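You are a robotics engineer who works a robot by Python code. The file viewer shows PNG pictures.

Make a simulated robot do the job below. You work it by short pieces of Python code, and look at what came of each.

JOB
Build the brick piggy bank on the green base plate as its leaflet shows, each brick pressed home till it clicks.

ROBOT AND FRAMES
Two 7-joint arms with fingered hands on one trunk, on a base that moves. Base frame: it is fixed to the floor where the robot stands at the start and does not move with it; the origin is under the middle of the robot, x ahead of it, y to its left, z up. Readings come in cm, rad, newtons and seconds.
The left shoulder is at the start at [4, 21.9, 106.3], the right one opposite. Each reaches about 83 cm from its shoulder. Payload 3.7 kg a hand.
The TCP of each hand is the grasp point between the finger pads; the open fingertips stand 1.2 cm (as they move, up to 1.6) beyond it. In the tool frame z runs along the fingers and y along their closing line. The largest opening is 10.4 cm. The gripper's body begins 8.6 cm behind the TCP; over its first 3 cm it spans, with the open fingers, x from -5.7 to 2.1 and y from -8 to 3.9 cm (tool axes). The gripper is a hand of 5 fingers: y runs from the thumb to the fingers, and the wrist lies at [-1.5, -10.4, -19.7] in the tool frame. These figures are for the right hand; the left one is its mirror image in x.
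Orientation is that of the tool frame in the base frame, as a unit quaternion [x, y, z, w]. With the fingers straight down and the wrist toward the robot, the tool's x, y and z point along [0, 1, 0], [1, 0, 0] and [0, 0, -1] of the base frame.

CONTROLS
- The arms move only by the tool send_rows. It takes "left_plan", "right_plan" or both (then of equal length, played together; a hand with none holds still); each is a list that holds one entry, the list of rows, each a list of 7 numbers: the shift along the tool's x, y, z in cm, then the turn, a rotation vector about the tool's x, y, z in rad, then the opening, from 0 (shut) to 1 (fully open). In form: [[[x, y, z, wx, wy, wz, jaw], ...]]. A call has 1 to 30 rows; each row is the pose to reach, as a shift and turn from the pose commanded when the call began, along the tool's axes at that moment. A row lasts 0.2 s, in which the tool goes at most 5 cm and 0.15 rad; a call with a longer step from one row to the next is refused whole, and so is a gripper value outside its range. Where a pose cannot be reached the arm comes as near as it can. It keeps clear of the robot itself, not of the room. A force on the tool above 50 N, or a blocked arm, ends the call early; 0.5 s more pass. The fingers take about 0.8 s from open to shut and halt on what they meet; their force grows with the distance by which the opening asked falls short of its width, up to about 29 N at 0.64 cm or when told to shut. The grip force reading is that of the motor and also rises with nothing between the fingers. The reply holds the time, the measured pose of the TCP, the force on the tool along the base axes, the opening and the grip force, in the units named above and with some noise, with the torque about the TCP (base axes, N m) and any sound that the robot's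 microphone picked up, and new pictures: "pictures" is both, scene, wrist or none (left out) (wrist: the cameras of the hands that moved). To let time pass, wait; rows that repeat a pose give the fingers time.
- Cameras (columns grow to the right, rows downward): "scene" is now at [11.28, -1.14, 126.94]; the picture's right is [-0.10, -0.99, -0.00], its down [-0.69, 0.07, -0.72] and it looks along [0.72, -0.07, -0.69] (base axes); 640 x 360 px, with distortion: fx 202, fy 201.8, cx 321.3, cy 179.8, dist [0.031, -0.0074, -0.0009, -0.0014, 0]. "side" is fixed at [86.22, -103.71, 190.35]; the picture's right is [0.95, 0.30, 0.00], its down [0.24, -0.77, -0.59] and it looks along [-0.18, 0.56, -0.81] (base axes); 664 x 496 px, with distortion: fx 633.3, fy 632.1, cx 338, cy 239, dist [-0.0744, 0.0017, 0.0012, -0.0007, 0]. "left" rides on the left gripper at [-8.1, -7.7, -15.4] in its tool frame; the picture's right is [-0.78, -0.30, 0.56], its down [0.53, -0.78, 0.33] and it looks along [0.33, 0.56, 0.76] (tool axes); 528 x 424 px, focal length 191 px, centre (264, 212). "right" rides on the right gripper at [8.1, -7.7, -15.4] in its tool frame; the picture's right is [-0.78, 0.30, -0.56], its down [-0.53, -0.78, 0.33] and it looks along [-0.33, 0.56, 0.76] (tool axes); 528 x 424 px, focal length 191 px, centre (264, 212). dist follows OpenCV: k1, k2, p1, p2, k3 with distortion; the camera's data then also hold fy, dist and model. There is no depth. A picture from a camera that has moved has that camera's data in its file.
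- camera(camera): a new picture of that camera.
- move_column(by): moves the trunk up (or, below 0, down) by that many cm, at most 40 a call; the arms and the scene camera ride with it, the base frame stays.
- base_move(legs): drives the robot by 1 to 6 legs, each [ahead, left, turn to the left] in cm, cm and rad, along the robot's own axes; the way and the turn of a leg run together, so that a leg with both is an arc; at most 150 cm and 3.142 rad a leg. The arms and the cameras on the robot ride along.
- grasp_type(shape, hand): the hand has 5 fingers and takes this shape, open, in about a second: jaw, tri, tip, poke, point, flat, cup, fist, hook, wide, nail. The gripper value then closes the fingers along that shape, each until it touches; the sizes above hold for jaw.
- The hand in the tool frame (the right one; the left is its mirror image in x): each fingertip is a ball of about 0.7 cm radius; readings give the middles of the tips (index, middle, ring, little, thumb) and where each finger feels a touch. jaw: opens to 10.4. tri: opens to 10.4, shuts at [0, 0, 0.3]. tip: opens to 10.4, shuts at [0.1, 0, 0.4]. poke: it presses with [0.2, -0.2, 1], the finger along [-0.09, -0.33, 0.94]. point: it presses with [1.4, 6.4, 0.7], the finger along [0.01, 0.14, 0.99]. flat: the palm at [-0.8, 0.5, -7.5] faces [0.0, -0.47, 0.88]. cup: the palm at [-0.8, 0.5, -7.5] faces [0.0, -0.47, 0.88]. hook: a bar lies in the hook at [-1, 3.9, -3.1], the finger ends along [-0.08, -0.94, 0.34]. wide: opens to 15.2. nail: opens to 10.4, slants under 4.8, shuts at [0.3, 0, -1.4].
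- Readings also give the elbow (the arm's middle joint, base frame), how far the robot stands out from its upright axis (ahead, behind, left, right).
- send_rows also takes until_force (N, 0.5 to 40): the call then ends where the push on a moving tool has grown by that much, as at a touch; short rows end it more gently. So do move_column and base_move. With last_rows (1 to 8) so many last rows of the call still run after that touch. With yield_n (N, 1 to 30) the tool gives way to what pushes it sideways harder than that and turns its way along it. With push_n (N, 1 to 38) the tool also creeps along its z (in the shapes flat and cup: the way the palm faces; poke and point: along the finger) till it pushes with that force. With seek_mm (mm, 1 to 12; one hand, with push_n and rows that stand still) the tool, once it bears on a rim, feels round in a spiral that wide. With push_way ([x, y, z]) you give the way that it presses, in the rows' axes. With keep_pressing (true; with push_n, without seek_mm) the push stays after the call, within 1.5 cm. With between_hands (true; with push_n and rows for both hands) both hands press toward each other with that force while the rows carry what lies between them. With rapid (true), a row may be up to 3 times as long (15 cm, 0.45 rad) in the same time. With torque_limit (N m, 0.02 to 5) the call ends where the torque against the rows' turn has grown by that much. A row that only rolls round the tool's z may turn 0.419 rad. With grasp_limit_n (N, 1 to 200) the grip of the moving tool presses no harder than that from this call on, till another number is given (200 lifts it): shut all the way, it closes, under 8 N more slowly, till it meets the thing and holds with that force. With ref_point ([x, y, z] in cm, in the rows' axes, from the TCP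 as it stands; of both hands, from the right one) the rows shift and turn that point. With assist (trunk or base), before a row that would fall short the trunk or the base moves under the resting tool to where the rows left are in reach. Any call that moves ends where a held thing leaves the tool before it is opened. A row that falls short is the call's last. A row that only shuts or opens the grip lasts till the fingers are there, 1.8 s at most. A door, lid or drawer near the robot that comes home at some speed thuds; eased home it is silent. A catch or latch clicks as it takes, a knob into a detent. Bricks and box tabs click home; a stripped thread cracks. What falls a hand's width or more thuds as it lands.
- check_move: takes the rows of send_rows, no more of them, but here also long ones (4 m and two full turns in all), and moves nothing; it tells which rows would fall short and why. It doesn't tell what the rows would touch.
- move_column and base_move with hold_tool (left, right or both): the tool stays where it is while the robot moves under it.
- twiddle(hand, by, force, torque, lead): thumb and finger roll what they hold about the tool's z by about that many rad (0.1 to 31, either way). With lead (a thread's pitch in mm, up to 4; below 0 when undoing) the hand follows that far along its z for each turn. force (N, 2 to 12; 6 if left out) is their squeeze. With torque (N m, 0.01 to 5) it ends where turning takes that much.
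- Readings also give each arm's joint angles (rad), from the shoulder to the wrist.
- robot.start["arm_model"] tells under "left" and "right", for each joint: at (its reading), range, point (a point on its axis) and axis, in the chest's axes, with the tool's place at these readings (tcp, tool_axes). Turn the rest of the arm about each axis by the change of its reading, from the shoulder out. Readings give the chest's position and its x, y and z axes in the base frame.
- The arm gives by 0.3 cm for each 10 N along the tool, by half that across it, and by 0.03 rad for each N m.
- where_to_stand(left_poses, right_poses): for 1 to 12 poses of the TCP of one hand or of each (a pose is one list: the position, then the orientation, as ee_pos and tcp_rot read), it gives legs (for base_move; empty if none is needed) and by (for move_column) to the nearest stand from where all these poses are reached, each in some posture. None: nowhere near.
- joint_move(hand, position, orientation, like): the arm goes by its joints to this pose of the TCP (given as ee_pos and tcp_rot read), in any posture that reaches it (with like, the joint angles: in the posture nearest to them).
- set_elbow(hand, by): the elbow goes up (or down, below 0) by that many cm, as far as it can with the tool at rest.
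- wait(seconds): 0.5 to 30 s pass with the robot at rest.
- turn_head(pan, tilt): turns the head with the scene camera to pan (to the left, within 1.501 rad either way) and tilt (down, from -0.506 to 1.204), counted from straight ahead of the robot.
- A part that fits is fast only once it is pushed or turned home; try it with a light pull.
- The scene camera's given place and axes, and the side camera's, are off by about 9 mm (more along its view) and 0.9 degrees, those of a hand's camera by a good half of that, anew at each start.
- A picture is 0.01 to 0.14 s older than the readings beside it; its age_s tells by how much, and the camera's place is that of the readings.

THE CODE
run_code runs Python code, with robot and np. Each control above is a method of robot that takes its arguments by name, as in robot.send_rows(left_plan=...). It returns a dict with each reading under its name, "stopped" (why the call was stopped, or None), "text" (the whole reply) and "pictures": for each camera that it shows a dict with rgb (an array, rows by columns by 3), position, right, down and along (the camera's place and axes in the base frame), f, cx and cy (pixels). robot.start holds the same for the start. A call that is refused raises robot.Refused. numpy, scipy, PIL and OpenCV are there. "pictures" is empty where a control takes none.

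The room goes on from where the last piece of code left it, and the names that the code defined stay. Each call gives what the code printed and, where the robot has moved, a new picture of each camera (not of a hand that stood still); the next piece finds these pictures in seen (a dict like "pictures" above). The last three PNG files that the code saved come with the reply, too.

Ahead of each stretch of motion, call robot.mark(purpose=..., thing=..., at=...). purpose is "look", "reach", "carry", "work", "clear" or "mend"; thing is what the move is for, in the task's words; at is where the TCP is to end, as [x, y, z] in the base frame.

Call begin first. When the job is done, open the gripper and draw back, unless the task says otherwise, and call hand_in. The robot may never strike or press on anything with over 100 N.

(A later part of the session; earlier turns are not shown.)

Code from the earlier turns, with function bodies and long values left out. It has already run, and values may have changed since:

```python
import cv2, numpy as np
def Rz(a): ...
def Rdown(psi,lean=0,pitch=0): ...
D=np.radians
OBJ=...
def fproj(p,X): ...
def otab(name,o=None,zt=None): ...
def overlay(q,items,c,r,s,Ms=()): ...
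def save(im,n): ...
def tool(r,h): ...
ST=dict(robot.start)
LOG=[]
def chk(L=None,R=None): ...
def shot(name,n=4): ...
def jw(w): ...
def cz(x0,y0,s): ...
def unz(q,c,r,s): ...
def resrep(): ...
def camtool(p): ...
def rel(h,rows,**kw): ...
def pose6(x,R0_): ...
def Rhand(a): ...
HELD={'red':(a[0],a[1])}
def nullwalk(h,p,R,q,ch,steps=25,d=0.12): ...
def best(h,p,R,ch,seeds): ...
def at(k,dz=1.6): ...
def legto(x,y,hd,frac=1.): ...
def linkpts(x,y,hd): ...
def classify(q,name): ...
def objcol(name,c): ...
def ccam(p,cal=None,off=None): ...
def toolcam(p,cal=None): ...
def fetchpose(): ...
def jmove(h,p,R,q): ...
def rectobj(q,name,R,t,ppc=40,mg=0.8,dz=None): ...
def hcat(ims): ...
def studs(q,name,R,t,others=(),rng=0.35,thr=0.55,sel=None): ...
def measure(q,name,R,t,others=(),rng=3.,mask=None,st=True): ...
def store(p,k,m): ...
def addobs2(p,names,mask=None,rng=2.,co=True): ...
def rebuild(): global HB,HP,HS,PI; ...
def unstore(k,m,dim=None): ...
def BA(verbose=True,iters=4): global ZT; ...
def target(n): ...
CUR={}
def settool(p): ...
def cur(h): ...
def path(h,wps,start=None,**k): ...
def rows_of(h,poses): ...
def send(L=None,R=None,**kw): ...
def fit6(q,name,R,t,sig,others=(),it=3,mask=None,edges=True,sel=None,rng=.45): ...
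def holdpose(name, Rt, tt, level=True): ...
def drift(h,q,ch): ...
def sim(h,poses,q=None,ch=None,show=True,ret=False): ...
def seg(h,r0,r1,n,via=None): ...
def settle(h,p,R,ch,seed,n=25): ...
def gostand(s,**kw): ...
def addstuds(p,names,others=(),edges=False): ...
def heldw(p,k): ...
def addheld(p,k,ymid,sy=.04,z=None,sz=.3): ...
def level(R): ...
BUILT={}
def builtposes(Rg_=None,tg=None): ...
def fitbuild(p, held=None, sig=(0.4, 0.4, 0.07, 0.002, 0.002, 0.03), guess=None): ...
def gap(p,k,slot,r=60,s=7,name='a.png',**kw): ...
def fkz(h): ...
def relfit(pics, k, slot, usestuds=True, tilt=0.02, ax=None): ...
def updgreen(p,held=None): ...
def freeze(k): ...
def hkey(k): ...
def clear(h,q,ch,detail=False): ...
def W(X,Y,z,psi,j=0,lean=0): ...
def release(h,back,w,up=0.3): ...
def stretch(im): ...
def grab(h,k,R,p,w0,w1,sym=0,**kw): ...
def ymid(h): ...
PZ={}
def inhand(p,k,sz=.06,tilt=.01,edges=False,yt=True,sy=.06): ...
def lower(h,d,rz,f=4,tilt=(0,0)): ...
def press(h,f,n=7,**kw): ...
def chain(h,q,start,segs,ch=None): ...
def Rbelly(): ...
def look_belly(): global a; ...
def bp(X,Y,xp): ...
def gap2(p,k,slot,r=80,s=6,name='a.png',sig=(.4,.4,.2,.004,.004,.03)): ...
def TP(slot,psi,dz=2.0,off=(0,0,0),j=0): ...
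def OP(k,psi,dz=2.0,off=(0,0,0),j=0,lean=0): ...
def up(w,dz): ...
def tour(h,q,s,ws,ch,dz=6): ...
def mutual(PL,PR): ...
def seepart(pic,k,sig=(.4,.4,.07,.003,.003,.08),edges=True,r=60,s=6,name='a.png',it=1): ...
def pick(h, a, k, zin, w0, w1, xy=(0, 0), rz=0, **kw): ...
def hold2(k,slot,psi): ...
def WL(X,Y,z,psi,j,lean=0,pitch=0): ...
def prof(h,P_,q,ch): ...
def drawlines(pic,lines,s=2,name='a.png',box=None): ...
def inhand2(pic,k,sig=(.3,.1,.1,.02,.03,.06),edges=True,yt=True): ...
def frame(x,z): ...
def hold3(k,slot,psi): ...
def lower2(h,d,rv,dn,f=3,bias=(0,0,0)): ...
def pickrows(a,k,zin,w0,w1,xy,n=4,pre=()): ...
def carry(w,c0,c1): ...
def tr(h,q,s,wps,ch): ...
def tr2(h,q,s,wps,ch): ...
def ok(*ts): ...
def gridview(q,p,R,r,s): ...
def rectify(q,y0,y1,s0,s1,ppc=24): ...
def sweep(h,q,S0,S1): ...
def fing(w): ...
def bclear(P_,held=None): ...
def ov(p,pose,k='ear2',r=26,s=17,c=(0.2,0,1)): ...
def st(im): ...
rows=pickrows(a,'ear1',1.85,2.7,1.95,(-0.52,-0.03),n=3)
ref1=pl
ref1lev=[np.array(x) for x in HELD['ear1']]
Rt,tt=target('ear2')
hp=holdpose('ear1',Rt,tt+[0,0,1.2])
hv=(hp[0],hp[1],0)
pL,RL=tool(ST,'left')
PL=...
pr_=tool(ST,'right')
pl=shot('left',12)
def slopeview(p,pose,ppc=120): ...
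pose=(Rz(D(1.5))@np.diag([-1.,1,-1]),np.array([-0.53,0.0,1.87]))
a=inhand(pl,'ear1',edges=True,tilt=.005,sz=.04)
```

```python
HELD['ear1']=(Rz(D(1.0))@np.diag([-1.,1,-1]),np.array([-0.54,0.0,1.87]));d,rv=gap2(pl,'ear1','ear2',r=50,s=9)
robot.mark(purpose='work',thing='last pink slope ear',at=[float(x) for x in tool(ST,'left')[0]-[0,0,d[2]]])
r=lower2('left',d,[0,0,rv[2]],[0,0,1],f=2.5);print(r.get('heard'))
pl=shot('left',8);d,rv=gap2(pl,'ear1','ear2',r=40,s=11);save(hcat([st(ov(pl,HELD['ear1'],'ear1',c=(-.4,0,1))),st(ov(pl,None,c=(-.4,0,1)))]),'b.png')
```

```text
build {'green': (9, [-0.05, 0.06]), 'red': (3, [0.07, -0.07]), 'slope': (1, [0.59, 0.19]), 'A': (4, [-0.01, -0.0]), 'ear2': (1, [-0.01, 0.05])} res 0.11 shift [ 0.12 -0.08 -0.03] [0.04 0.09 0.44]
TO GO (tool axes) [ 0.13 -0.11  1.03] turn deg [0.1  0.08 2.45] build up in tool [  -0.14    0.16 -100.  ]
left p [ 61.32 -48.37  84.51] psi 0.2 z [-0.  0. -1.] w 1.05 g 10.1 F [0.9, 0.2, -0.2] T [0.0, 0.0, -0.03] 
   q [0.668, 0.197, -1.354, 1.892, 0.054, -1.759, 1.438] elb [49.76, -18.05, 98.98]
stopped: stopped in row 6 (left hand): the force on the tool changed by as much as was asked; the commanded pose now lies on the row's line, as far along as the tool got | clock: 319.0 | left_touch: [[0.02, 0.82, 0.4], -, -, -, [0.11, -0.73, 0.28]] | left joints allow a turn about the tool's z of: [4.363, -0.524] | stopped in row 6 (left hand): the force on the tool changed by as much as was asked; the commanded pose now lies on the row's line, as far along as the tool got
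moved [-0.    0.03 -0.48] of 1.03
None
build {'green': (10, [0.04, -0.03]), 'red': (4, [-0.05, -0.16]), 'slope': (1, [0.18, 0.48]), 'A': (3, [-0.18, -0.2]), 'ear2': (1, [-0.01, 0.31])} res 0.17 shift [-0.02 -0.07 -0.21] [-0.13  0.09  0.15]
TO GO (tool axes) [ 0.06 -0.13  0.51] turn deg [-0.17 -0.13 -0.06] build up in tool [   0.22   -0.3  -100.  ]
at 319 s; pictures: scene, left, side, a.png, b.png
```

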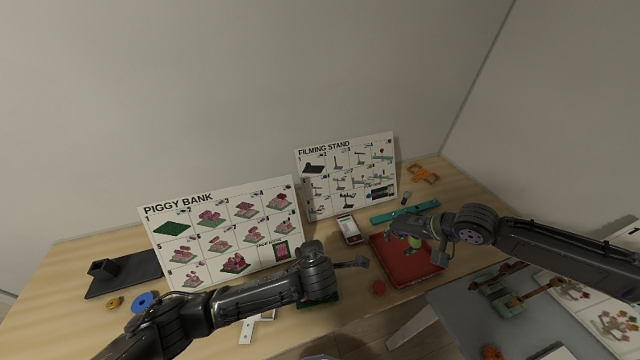

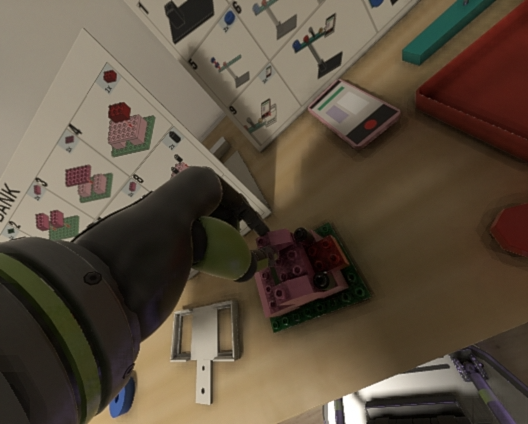

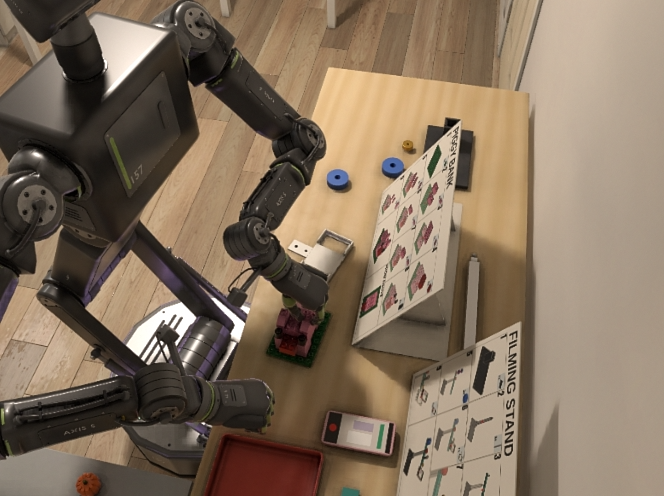

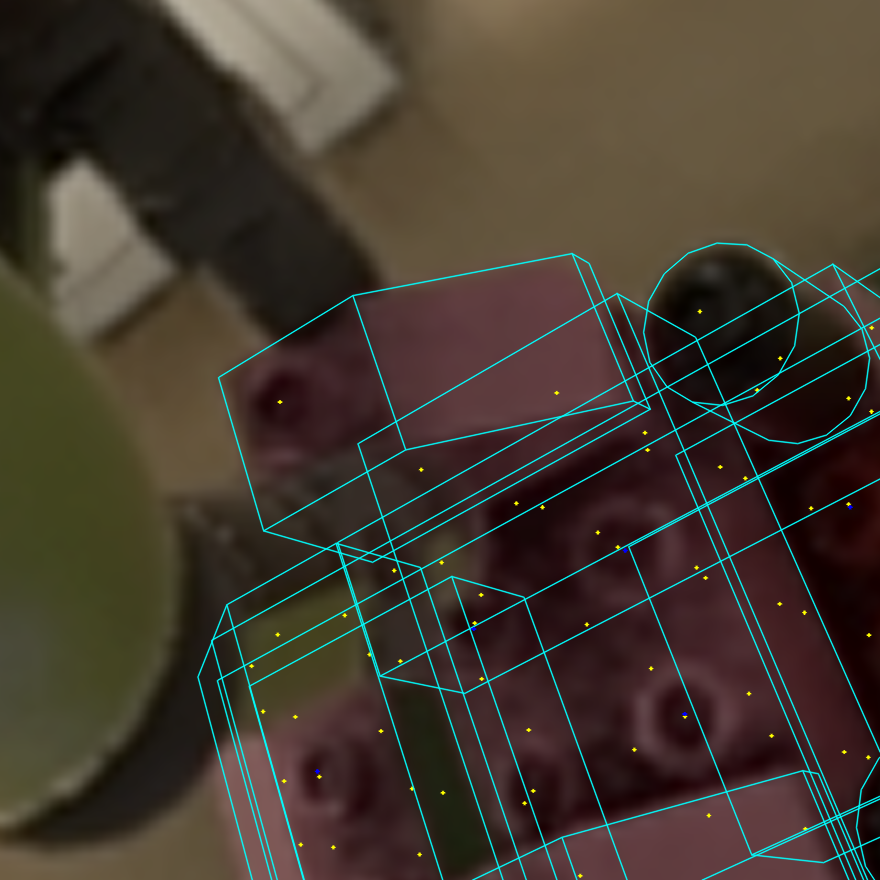

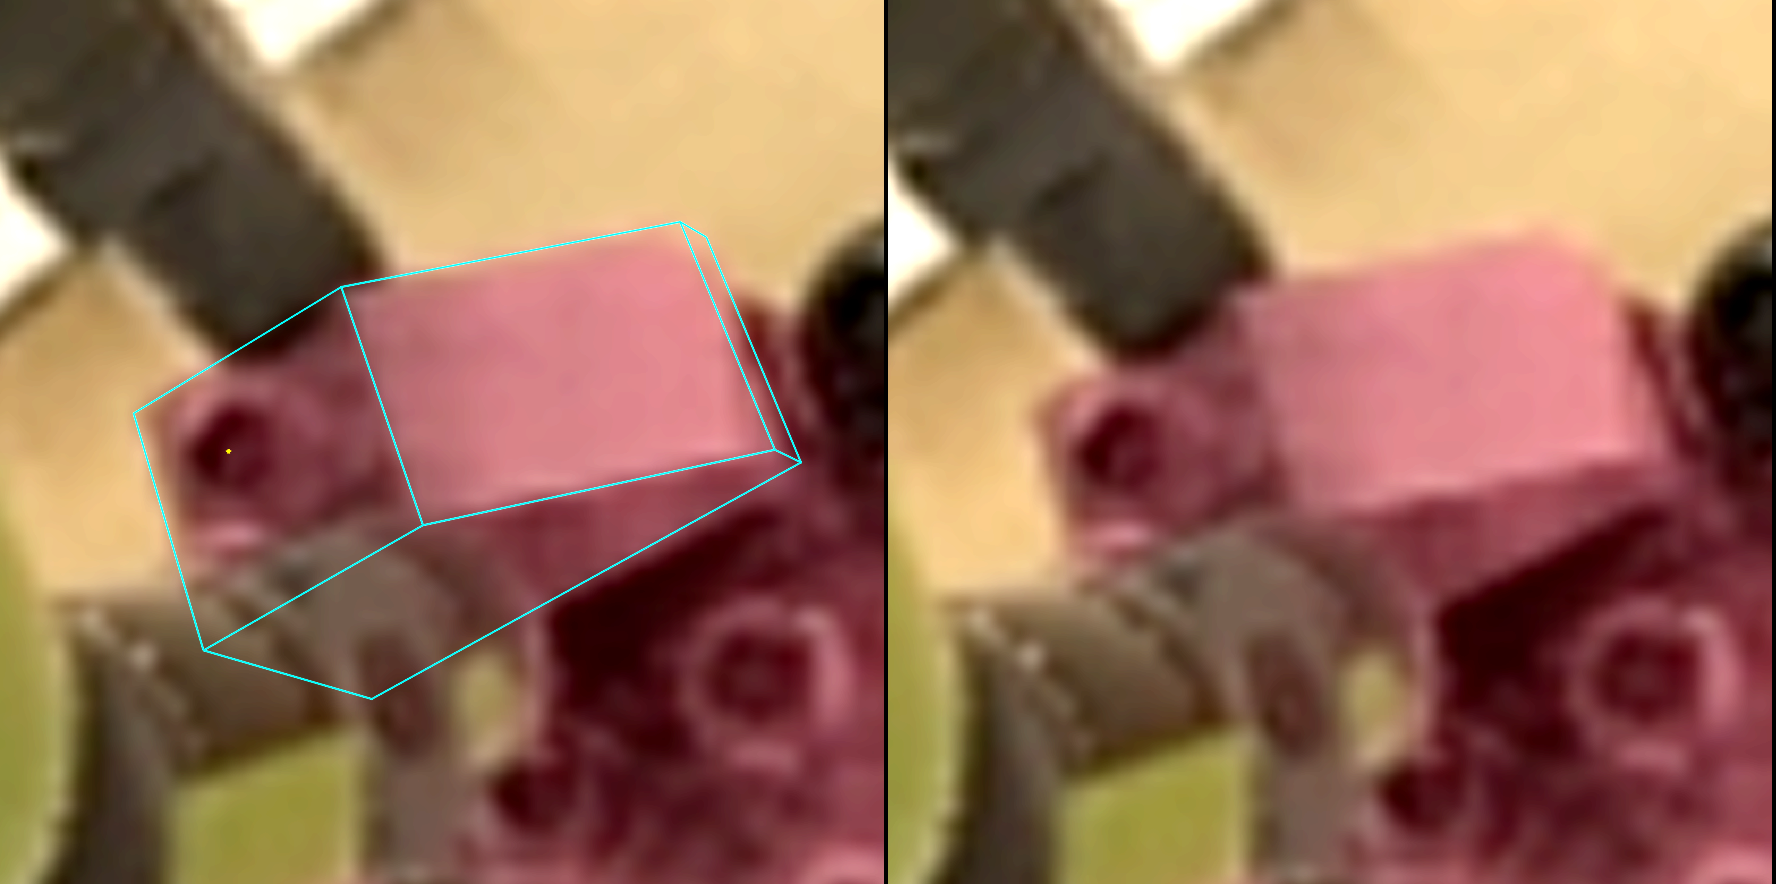

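```python
z0=fkz('left');r=rel('left',[[0.05,-0.12,z,0,0,0,0] for z in(0,0.12,0.25,0.38,0.5,0.62,0.74)],until_force=2.5);CUR.pop('left',None);print(fkz('left')-z0,r.get('heard'))
pl=shot('left',8);d,rv=gap2(pl,'ear1','ear2',r=40,s=11);save(hcat([st(ov(pl,HELD['ear1'],'ear1',c=(-.4,0,1))),st(ov(pl,None,c=(-.4,0,1)))]),'b.png')
```

```text
left p [ 61.2 -48.2  84.4] psi 0.2 z [-0.  0. -1.] w 1.04 g 9.9 F [0.9, -0.7, -0.7] T [0.0, 0.0, 0.0] 
   q [0.663, 0.199, -1.354, 1.892, 0.049, -1.758, 1.44] elb [49.38, -17.64, 99.12]
stopped: stopped in row 6 (left hand): the force on the tool changed by as much as was asked; the commanded pose now lies on the row's line, as far along as the tool got | clock: 320.7 | left_touch: [[0.01, 0.8, 0.41], -, -, -, [-0.13, -0.67, 0.3]] | left joints allow a turn about the tool's z of: [4.363, -0.524] | stopped in row 6 (left hand): the force on the tool changed by as much as was asked; the commanded pose now lies on the row's line, as far along as the tool got
[-0.02  0.11 -0.15] None
build {'green': (10, [0.01, -0.02]), 'red': (3, [0.02, 0.02]), 'slope': (1, [0.13, -0.08]), 'A': (3, [-0.06, -0.33]), 'ear2': (1, [0.07, -0.0])} res 0.14 shift [-0.01 -0.14 -0.08] [0.08 0.13 0.27]
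TO GO (tool axes) [-0.05 -0.01  0.32] turn deg [-0.05 -0.08  0.07] build up in tool [   0.14   -0.09 -100.  ]
at 321 s; pictures: scene, side, a.png, b.png
```

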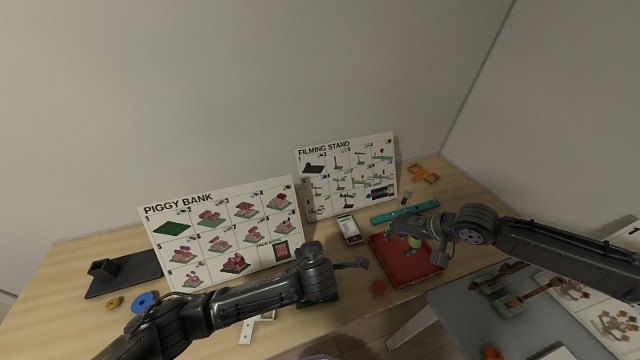

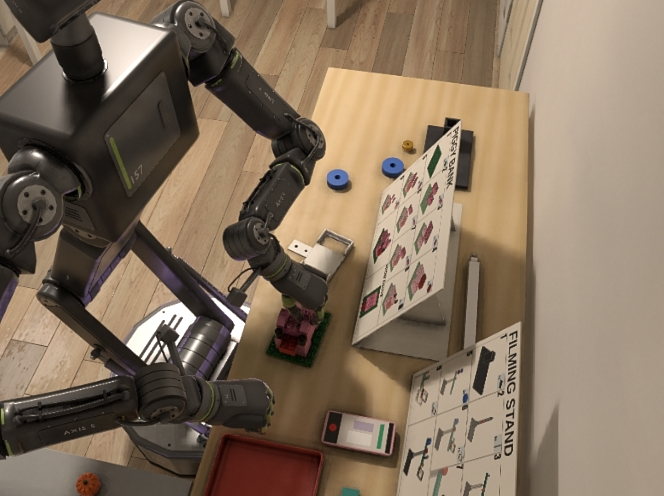

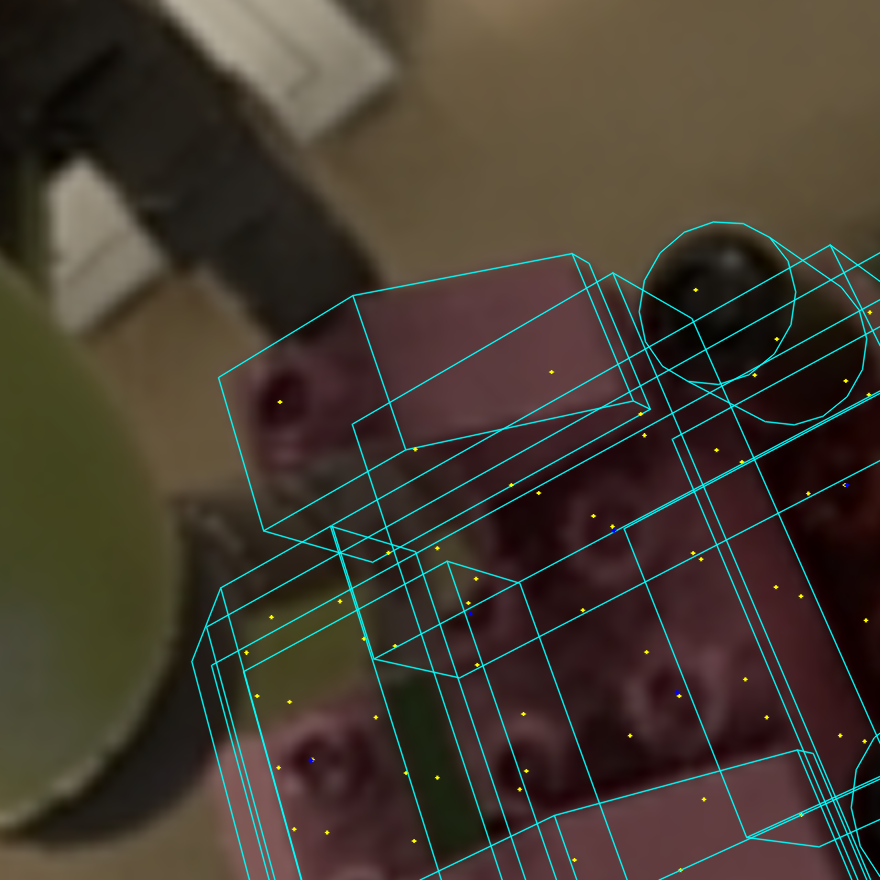

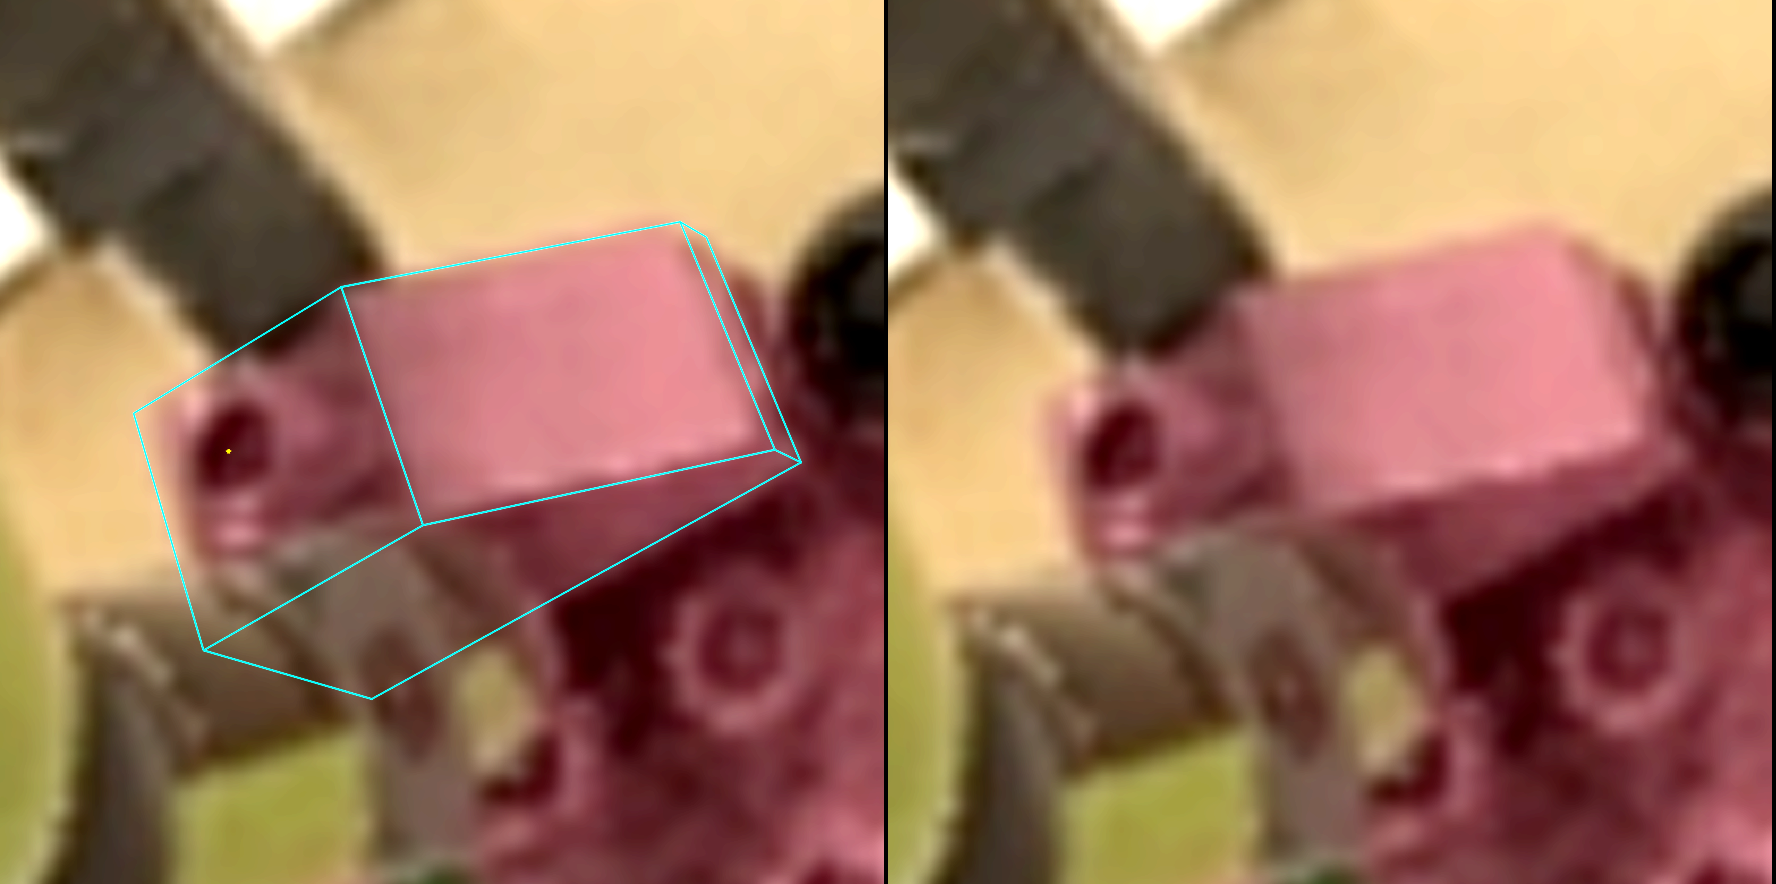

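```python
z0=fkz('left');r=rel('left',[[0,0,0,0,0,0,0]]*8,push_n=12,grasp_limit_n=15);CUR.pop('left',None);print(fkz('left')-z0,r.get('heard'))
pl=shot('left',8);d,rv=gap2(pl,'ear1','ear2',r=40,s=11);save(hcat([st(ov(pl,HELD['ear1'],'ear1',c=(-.4,0,1))),st(ov(pl,None,c=(-.4,0,1)))]),'b.png')
```

```text
left p [ 61.31 -48.36  83.91] psi 0.3 z [ 0.01 -0.01 -1.  ] w 1.03 g 15.2 F [-2.8, 2.0, 11.4] T [-0.02, 0.03, 0.05] 
   q [0.654, 0.199, -1.358, 1.876, 0.037, -1.737, 1.443] elb [49.47, -17.81, 98.9]
stopped: None | clock: 322.6 | left_mean force: [-1.36, 1.99, 8.78] | left_touch: [[-0.29, 0.81, 0.45], -, -, -, [-0.21, -0.82, 0.25]] | right_mean force: [0.02, -0.03, -0.13] | left joints allow a turn about the tool's z of: [4.363, -0.524] | heard: click
[ 0.05 -0.13 -0.61] click
build {'green': (10, [0.01, 0.02]), 'red': (3, [-0.03, -0.05]), 'slope': (1, [0.04, -0.01]), 'A': (2, [-0.19, -0.13]), 'ear2': (1, [-0.08, 0.32])} res 0.15 shift [ 0.04  0.08 -0.13] [-0.15  0.22  1.37]
TO GO (tool axes) [-0.17 -0.03 -0.15] turn deg [0.21 0.21 1.18] build up in tool [  -0.37    0.36 -100.  ]
at 323 s; pictures: scene, left, side, a.png, b.png
```

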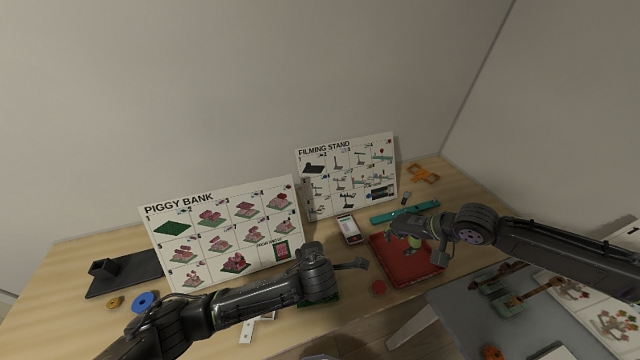

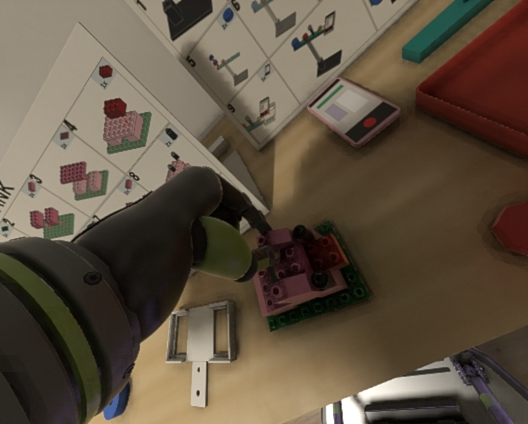

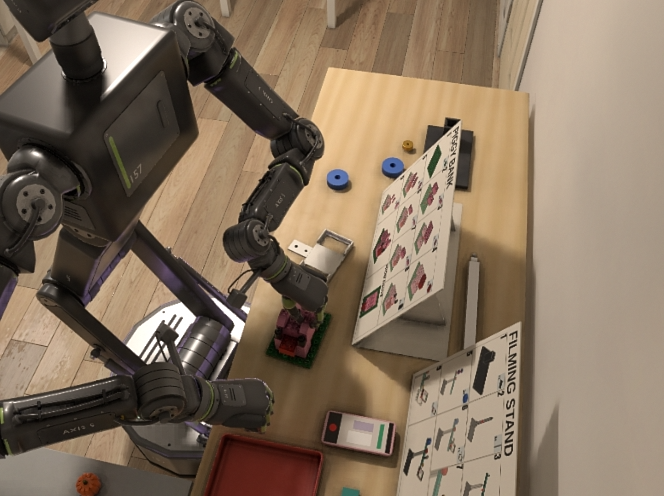

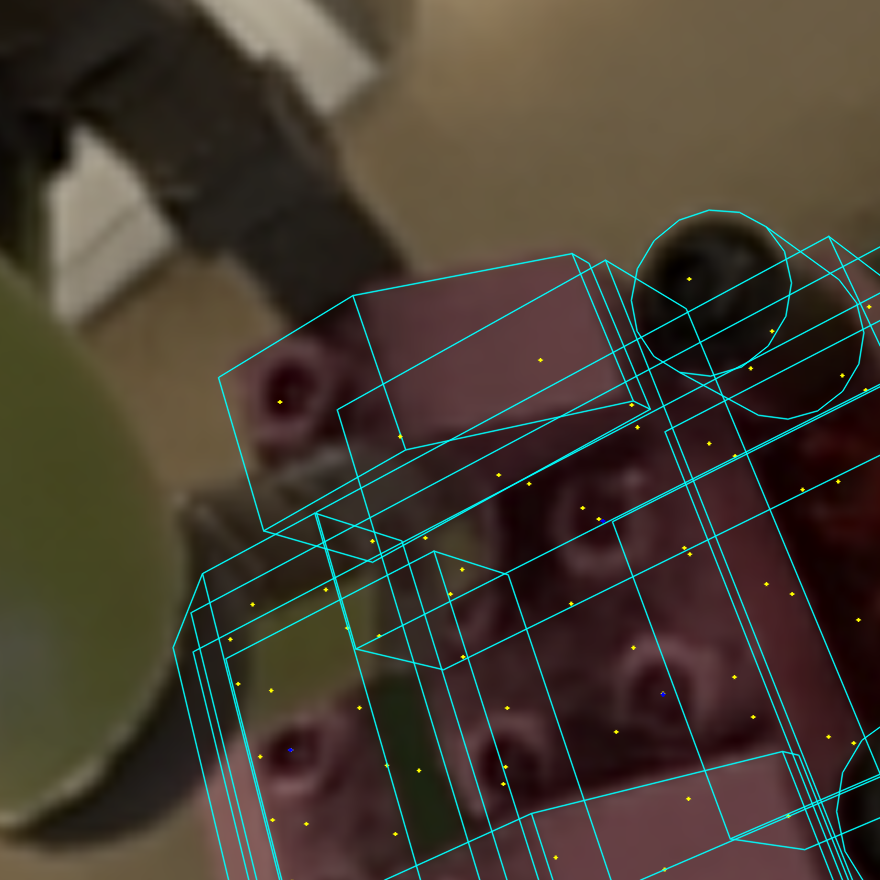

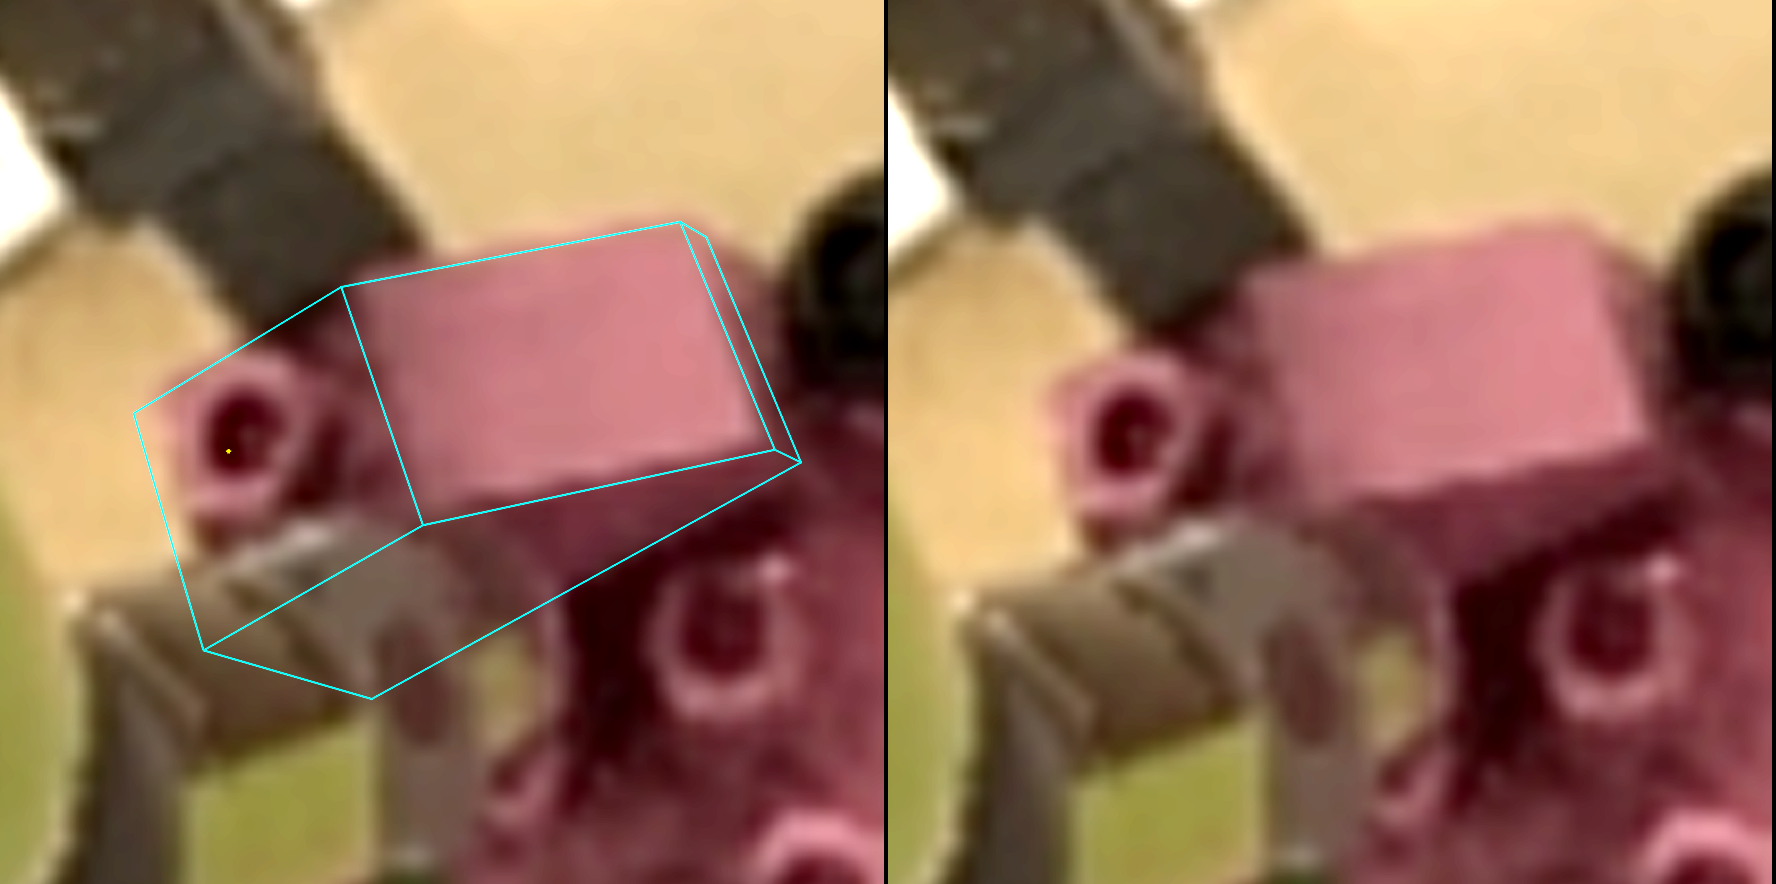

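```python
endL=(np.array([55,-28,97.]),Rdown(D(-35)),1.0)
robot.mark(purpose='clear',thing='last pink slope ear',at=[float(x) for x in endL[0]])
r=rel('left',[[0,0,-0.45,0,0,0,0],[0,0,-0.62,0,0,0,jw(2.1)],[0,0,-0.9,0,0,0,jw(2.6)],[0,0.1,-1.9,0,0,0,jw(2.7)],[0.2,0.1,-3.7,0,0,0,jw(2.7)]]);CUR.pop('left',None);HELD.pop('ear1');BUILT['ear1']='ear2'
pl=shot('left',8);updgreen(pl)
(Rg_,tg),Ms,ps=fitbuild(pl);im=overlay(toolcam(pl),[a for a in ps if a[0] in('ear2','ear1','black1','black2','green')],(-1,-2,6),50,9)
save(hcat([im,overlay(toolcam(pl),[],(-1,-2,6),50,9)]),'b.png')
pL,RL=tool(ST,'left')
PL=path('left',[(pL+[-.3,3,3],Rdown(D(-5)),jw(4)),endL],v=3.8,w=.13);bclear(PL[:4]);q_,w_,sh,lm=sim('left',PL,ret=True)
if r['stopped'] is None and sh<.1 and min([v[0] for v in w_.values()]+[9])>3:
    r=send(L=PL)
```

```text
left p [ 61.38 -48.1   87.03] psi 0.2 z [-0.  0. -1.] w 2.54 g 0.1 F [0.1, 0.3, 0.5] T [0.03, -0.02, -0.02] 
   q [0.684, 0.188, -1.314, 1.946, 0.073, -1.826, 1.407] elb [50.01, -17.92, 99.55]
stopped: None | clock: 324.5 | left joints allow a turn about the tool's z of: [4.538, -0.349]
build {'green': (10, [0.02, -0.0]), 'red': (2, [-0.17, -0.16]), 'slope': (1, [0.1, 0.2]), 'A': (4, [0.1, -0.14]), 'ear2': (1, [-0.04, -0.14]), 'ear1': (1, [-0.22, 0.28])} res 0.16 shift [-0.05  0.04 -0.11] [0.   0.02 1.35]
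green now [ 58.96 -47.23  75.12] -91.86186904289724
build {'green': (10, [0.02, -0.0]), 'red': (2, [-0.16, -0.15]), 'slope': (1, [0.1, 0.2]), 'A': (4, [0.1, -0.13]), 'ear2': (1, [-0.04, -0.14]), 'ear1': (1, [-0.22, 0.27])} res 0.16 shift [-0.    0.   -0.12] [0.   0.02 0.01]
[(3.2, 'ear1', 0), (5.5, 'ear1', 0), (8.4, 'ear1', 0), (9, '', 0)]
left 8 rows; q [ 0.77  1.24 -1.11  2.51  0.69 -1.2   0.9 ] elb [ 41.07   8.24 115.76] lim 0.0 SHORT 6.1 {'self': (6.6, 13, 4)}
at 325 s; pictures: scene, left, side, b.png
```

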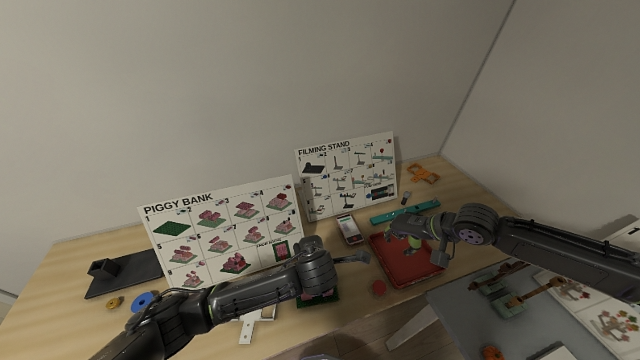

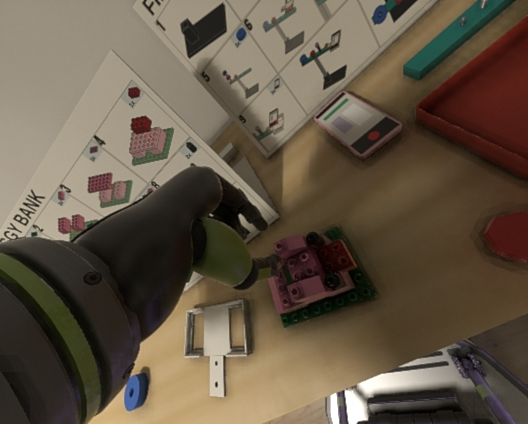

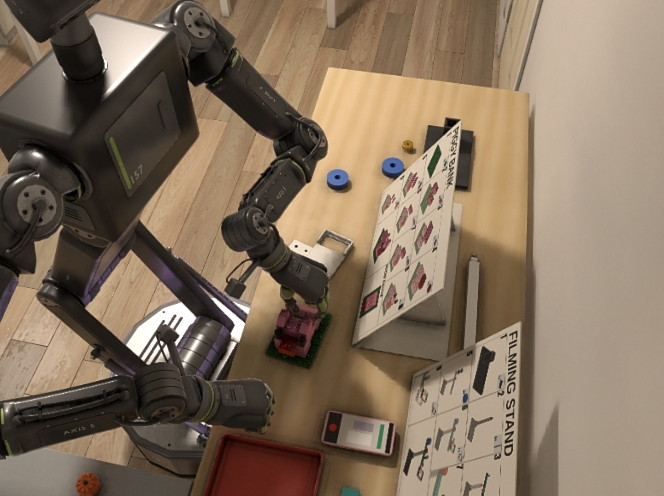

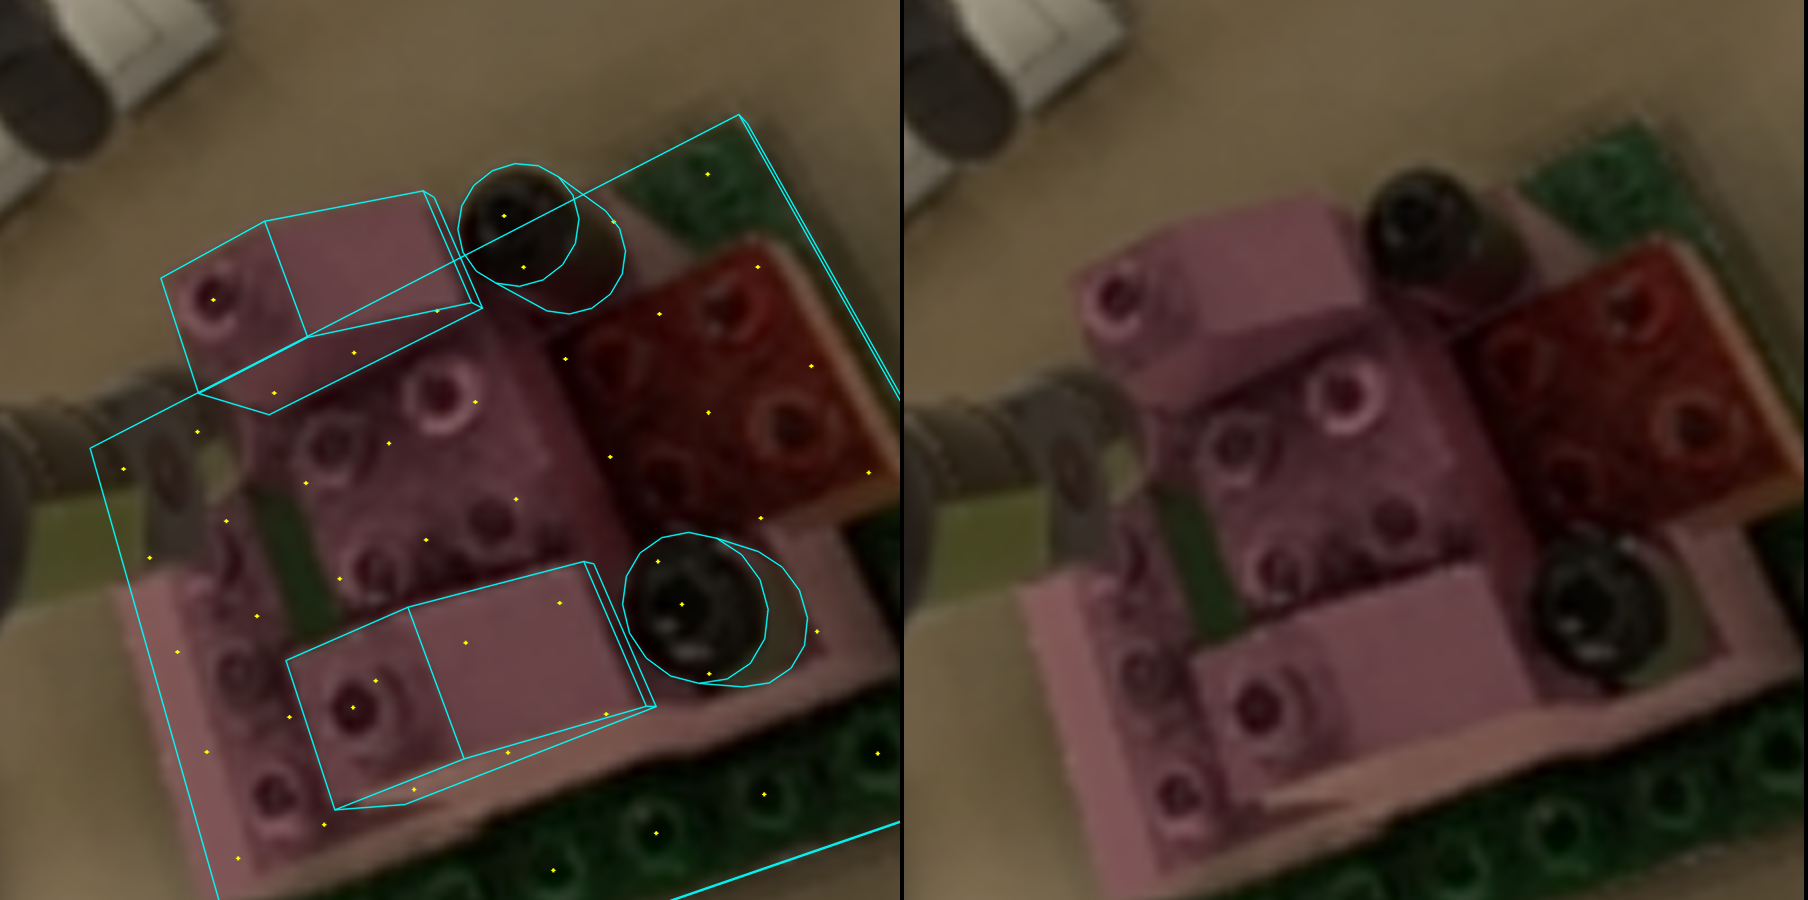

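```python
best=None
for e,psi in [((58,-27,92),-60),((59,-28,93),-65),((58,-25,91),-70)]:
    endL=(np.array(e,float),Rdown(D(psi)),1.0)
    PL=path('left',[(pL+[-.3,4,2],Rdown(D(-10)),jw(4)),endL],v=3.8,w=.13);q_,w_,sh,lm=sim('left',PL,ret=True)
    if sh<.1 and lm>.1 and min([v[0] for v in w_.values()]+[9])>3: best=PL;break
if best:
    bclear(best[:4]);robot.mark(purpose='clear',thing='last pink slope ear',at=[float(x) for x in endL[0]]);r=send(L=best)
    ims=[]
    for c in('left','right','scene','side'):
        p=shot(c,8);q=ccam(p);ctr=otab('green')[1]+[0,0,4];rr=int(9*q['f']/np.linalg.norm(q['position']-ctr));s=max(2,int(round(330/rr)));im=overlay(q,[],ctr,rr,s);ims.append(cv2.resize(im,(660,660),interpolation=cv2.INTER_CUBIC))
    save(np.vstack([np.hstack(ims[:2]),np.hstack(ims[2:])]),'a.png')
```

```text
left 10 rows; q [ 0.88  1.28 -1.32  2.35  1.04 -0.78  0.17] elb [ 41.06   8.56 117.03] lim 0.13  {}
[(2.7, 'ear1', 0), (4.3, 'ear1', 0), (6.1, 'ear1', 0), (8.0, 'ear1', 0)]
left p [ 58.21 -26.95  91.79] psi -60.0 z [ 0. -0. -1.] w 9.94 g 0.0 F [1.3, -0.1, -1.3] T [-0.02, 0.01, -0.03] 
   q [0.829, 1.272, -1.26, 2.342, 1.042, -0.785, 0.157] elb [40.59, 8.55, 116.65]
stopped: None | clock: 327.3 | left joints allow a turn about the tool's z of: [3.665, -0.698]
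at 327 s; pictures: scene, left, side, a.png
```

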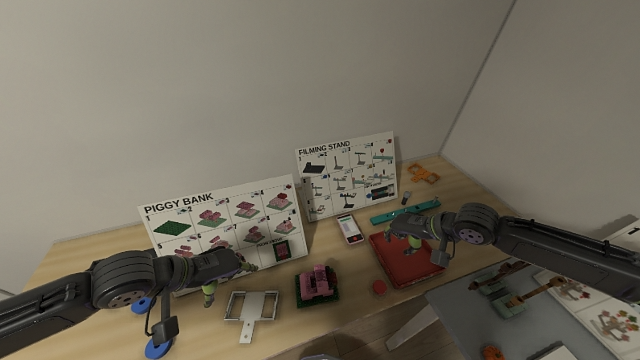

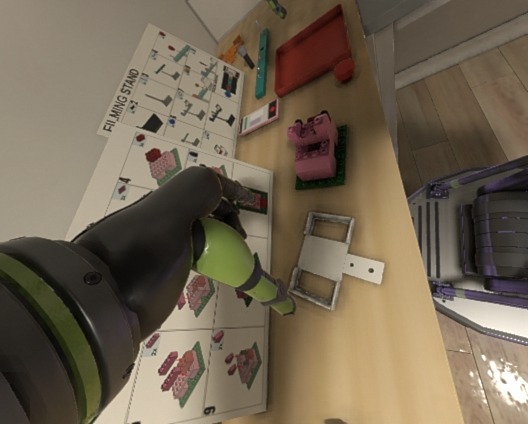

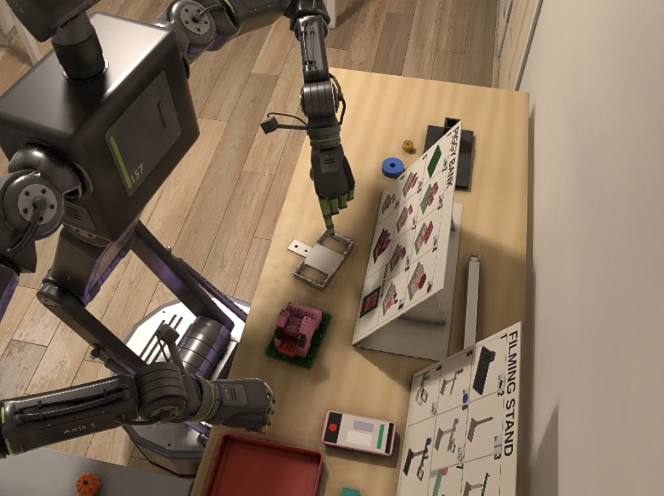

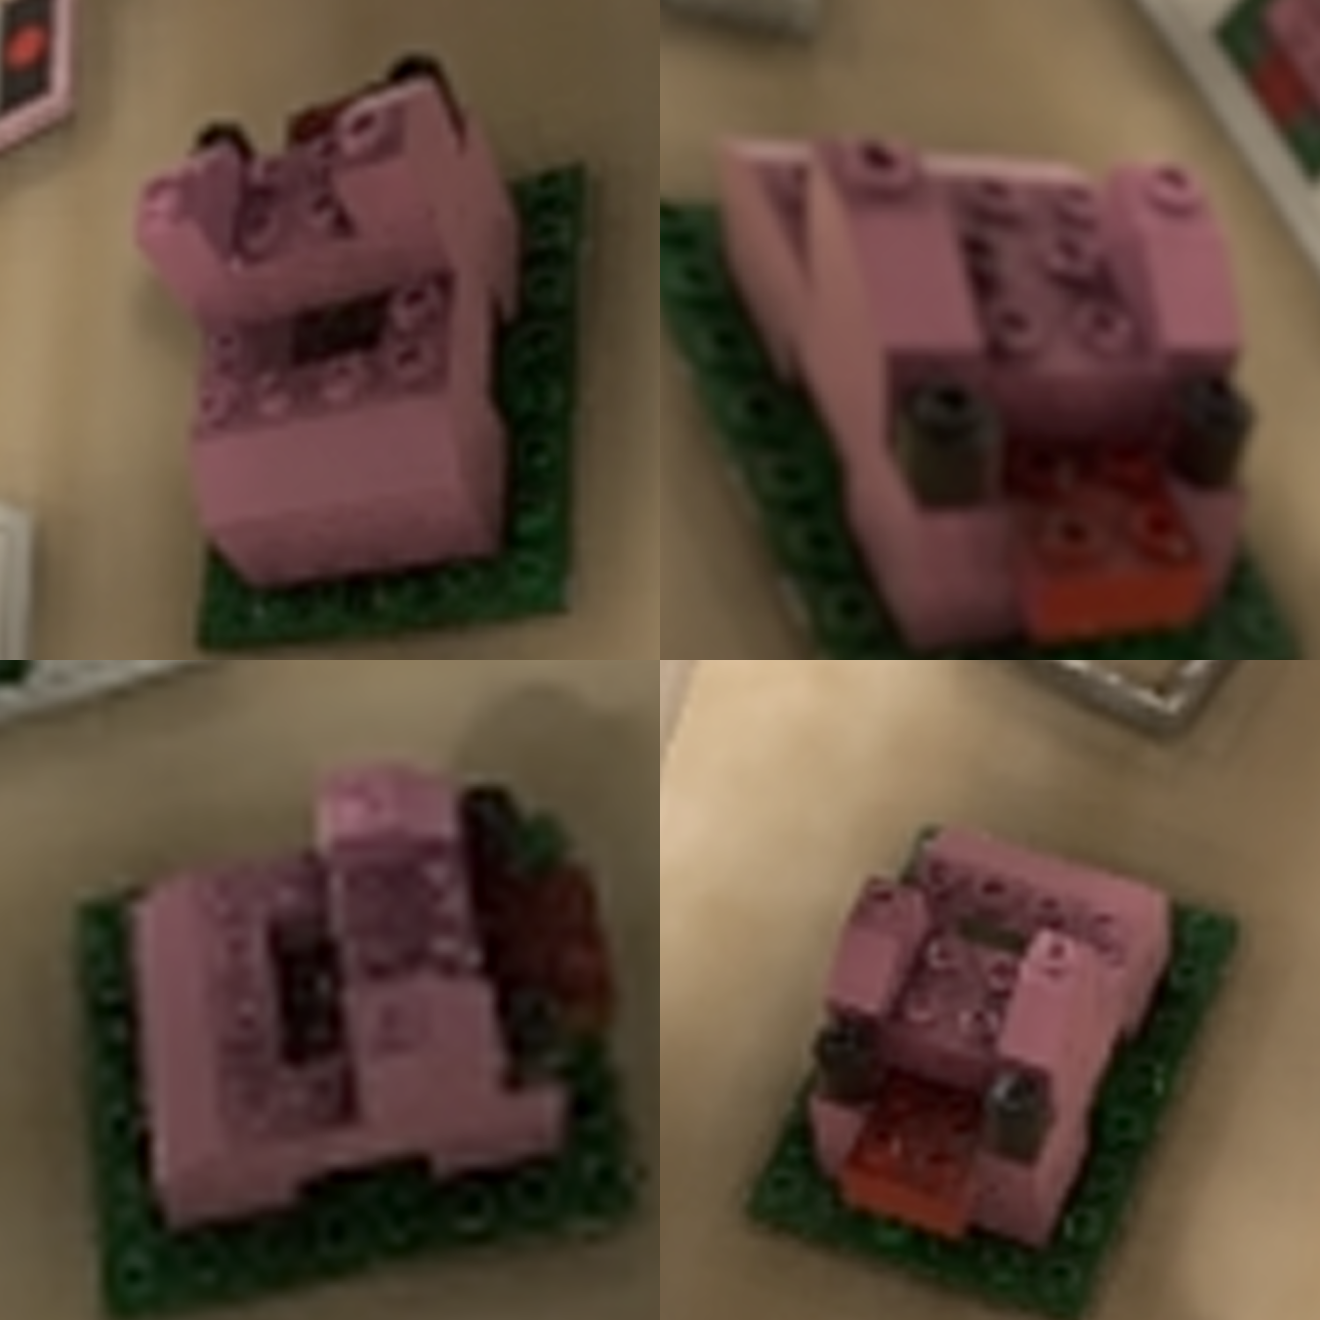

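```python
p=shot('side',4);s0=robot.start['pictures']['side']['rgb'];save(hcat([cv2.resize(s0,None,fx=1.4,fy=1.4),cv2.resize(np.clip(p['rgb'],0,255).astype(np.uint8),None,fx=1.4,fy=1.4)]),'a.png')
print([(l.get('clock'),l['heard']) for l in LOG if l.get('heard')])
print([(l.get('clock'),l['stopped'][:110]) for l in LOG if l.get('stopped') and 'as much as was asked' not in l['stopped']])
print(OBJ['green'][:2],np.degrees(OBJ['green'][2]),OBJ['green_13'][:2],np.degrees(OBJ['green_13'][2]),ST['left_width'],ST['right_width'])
```

```text
[(44.8, 'click'), (66.8, 'click'), (155.3, 'click'), (168.5, 'click'), (189.3, 'click'), (218.2, 'click'), (239.4, 'click'), (255.8, 'click'), (264.9, 'click'), (293.1, 'click'), (304.9, 'click'), (322.6, 'click')]
[(98.6, 'stopped in row 4 (left hand): the held thing left the tool; the commanded pose is now the measured one'), (129.5, 'stopped in row 3 (left hand): the held thing left the tool; the commanded pose is now the measured one')]
[np.float64(58.96071393550393), np.float64(-47.22877801560507)] -91.86186904289724 [np.float64(59.39082266077759), np.float64(-47.656330247537696)] -84.57512469632866 9.94 3.83
at 327 s; pictures: a.png
```

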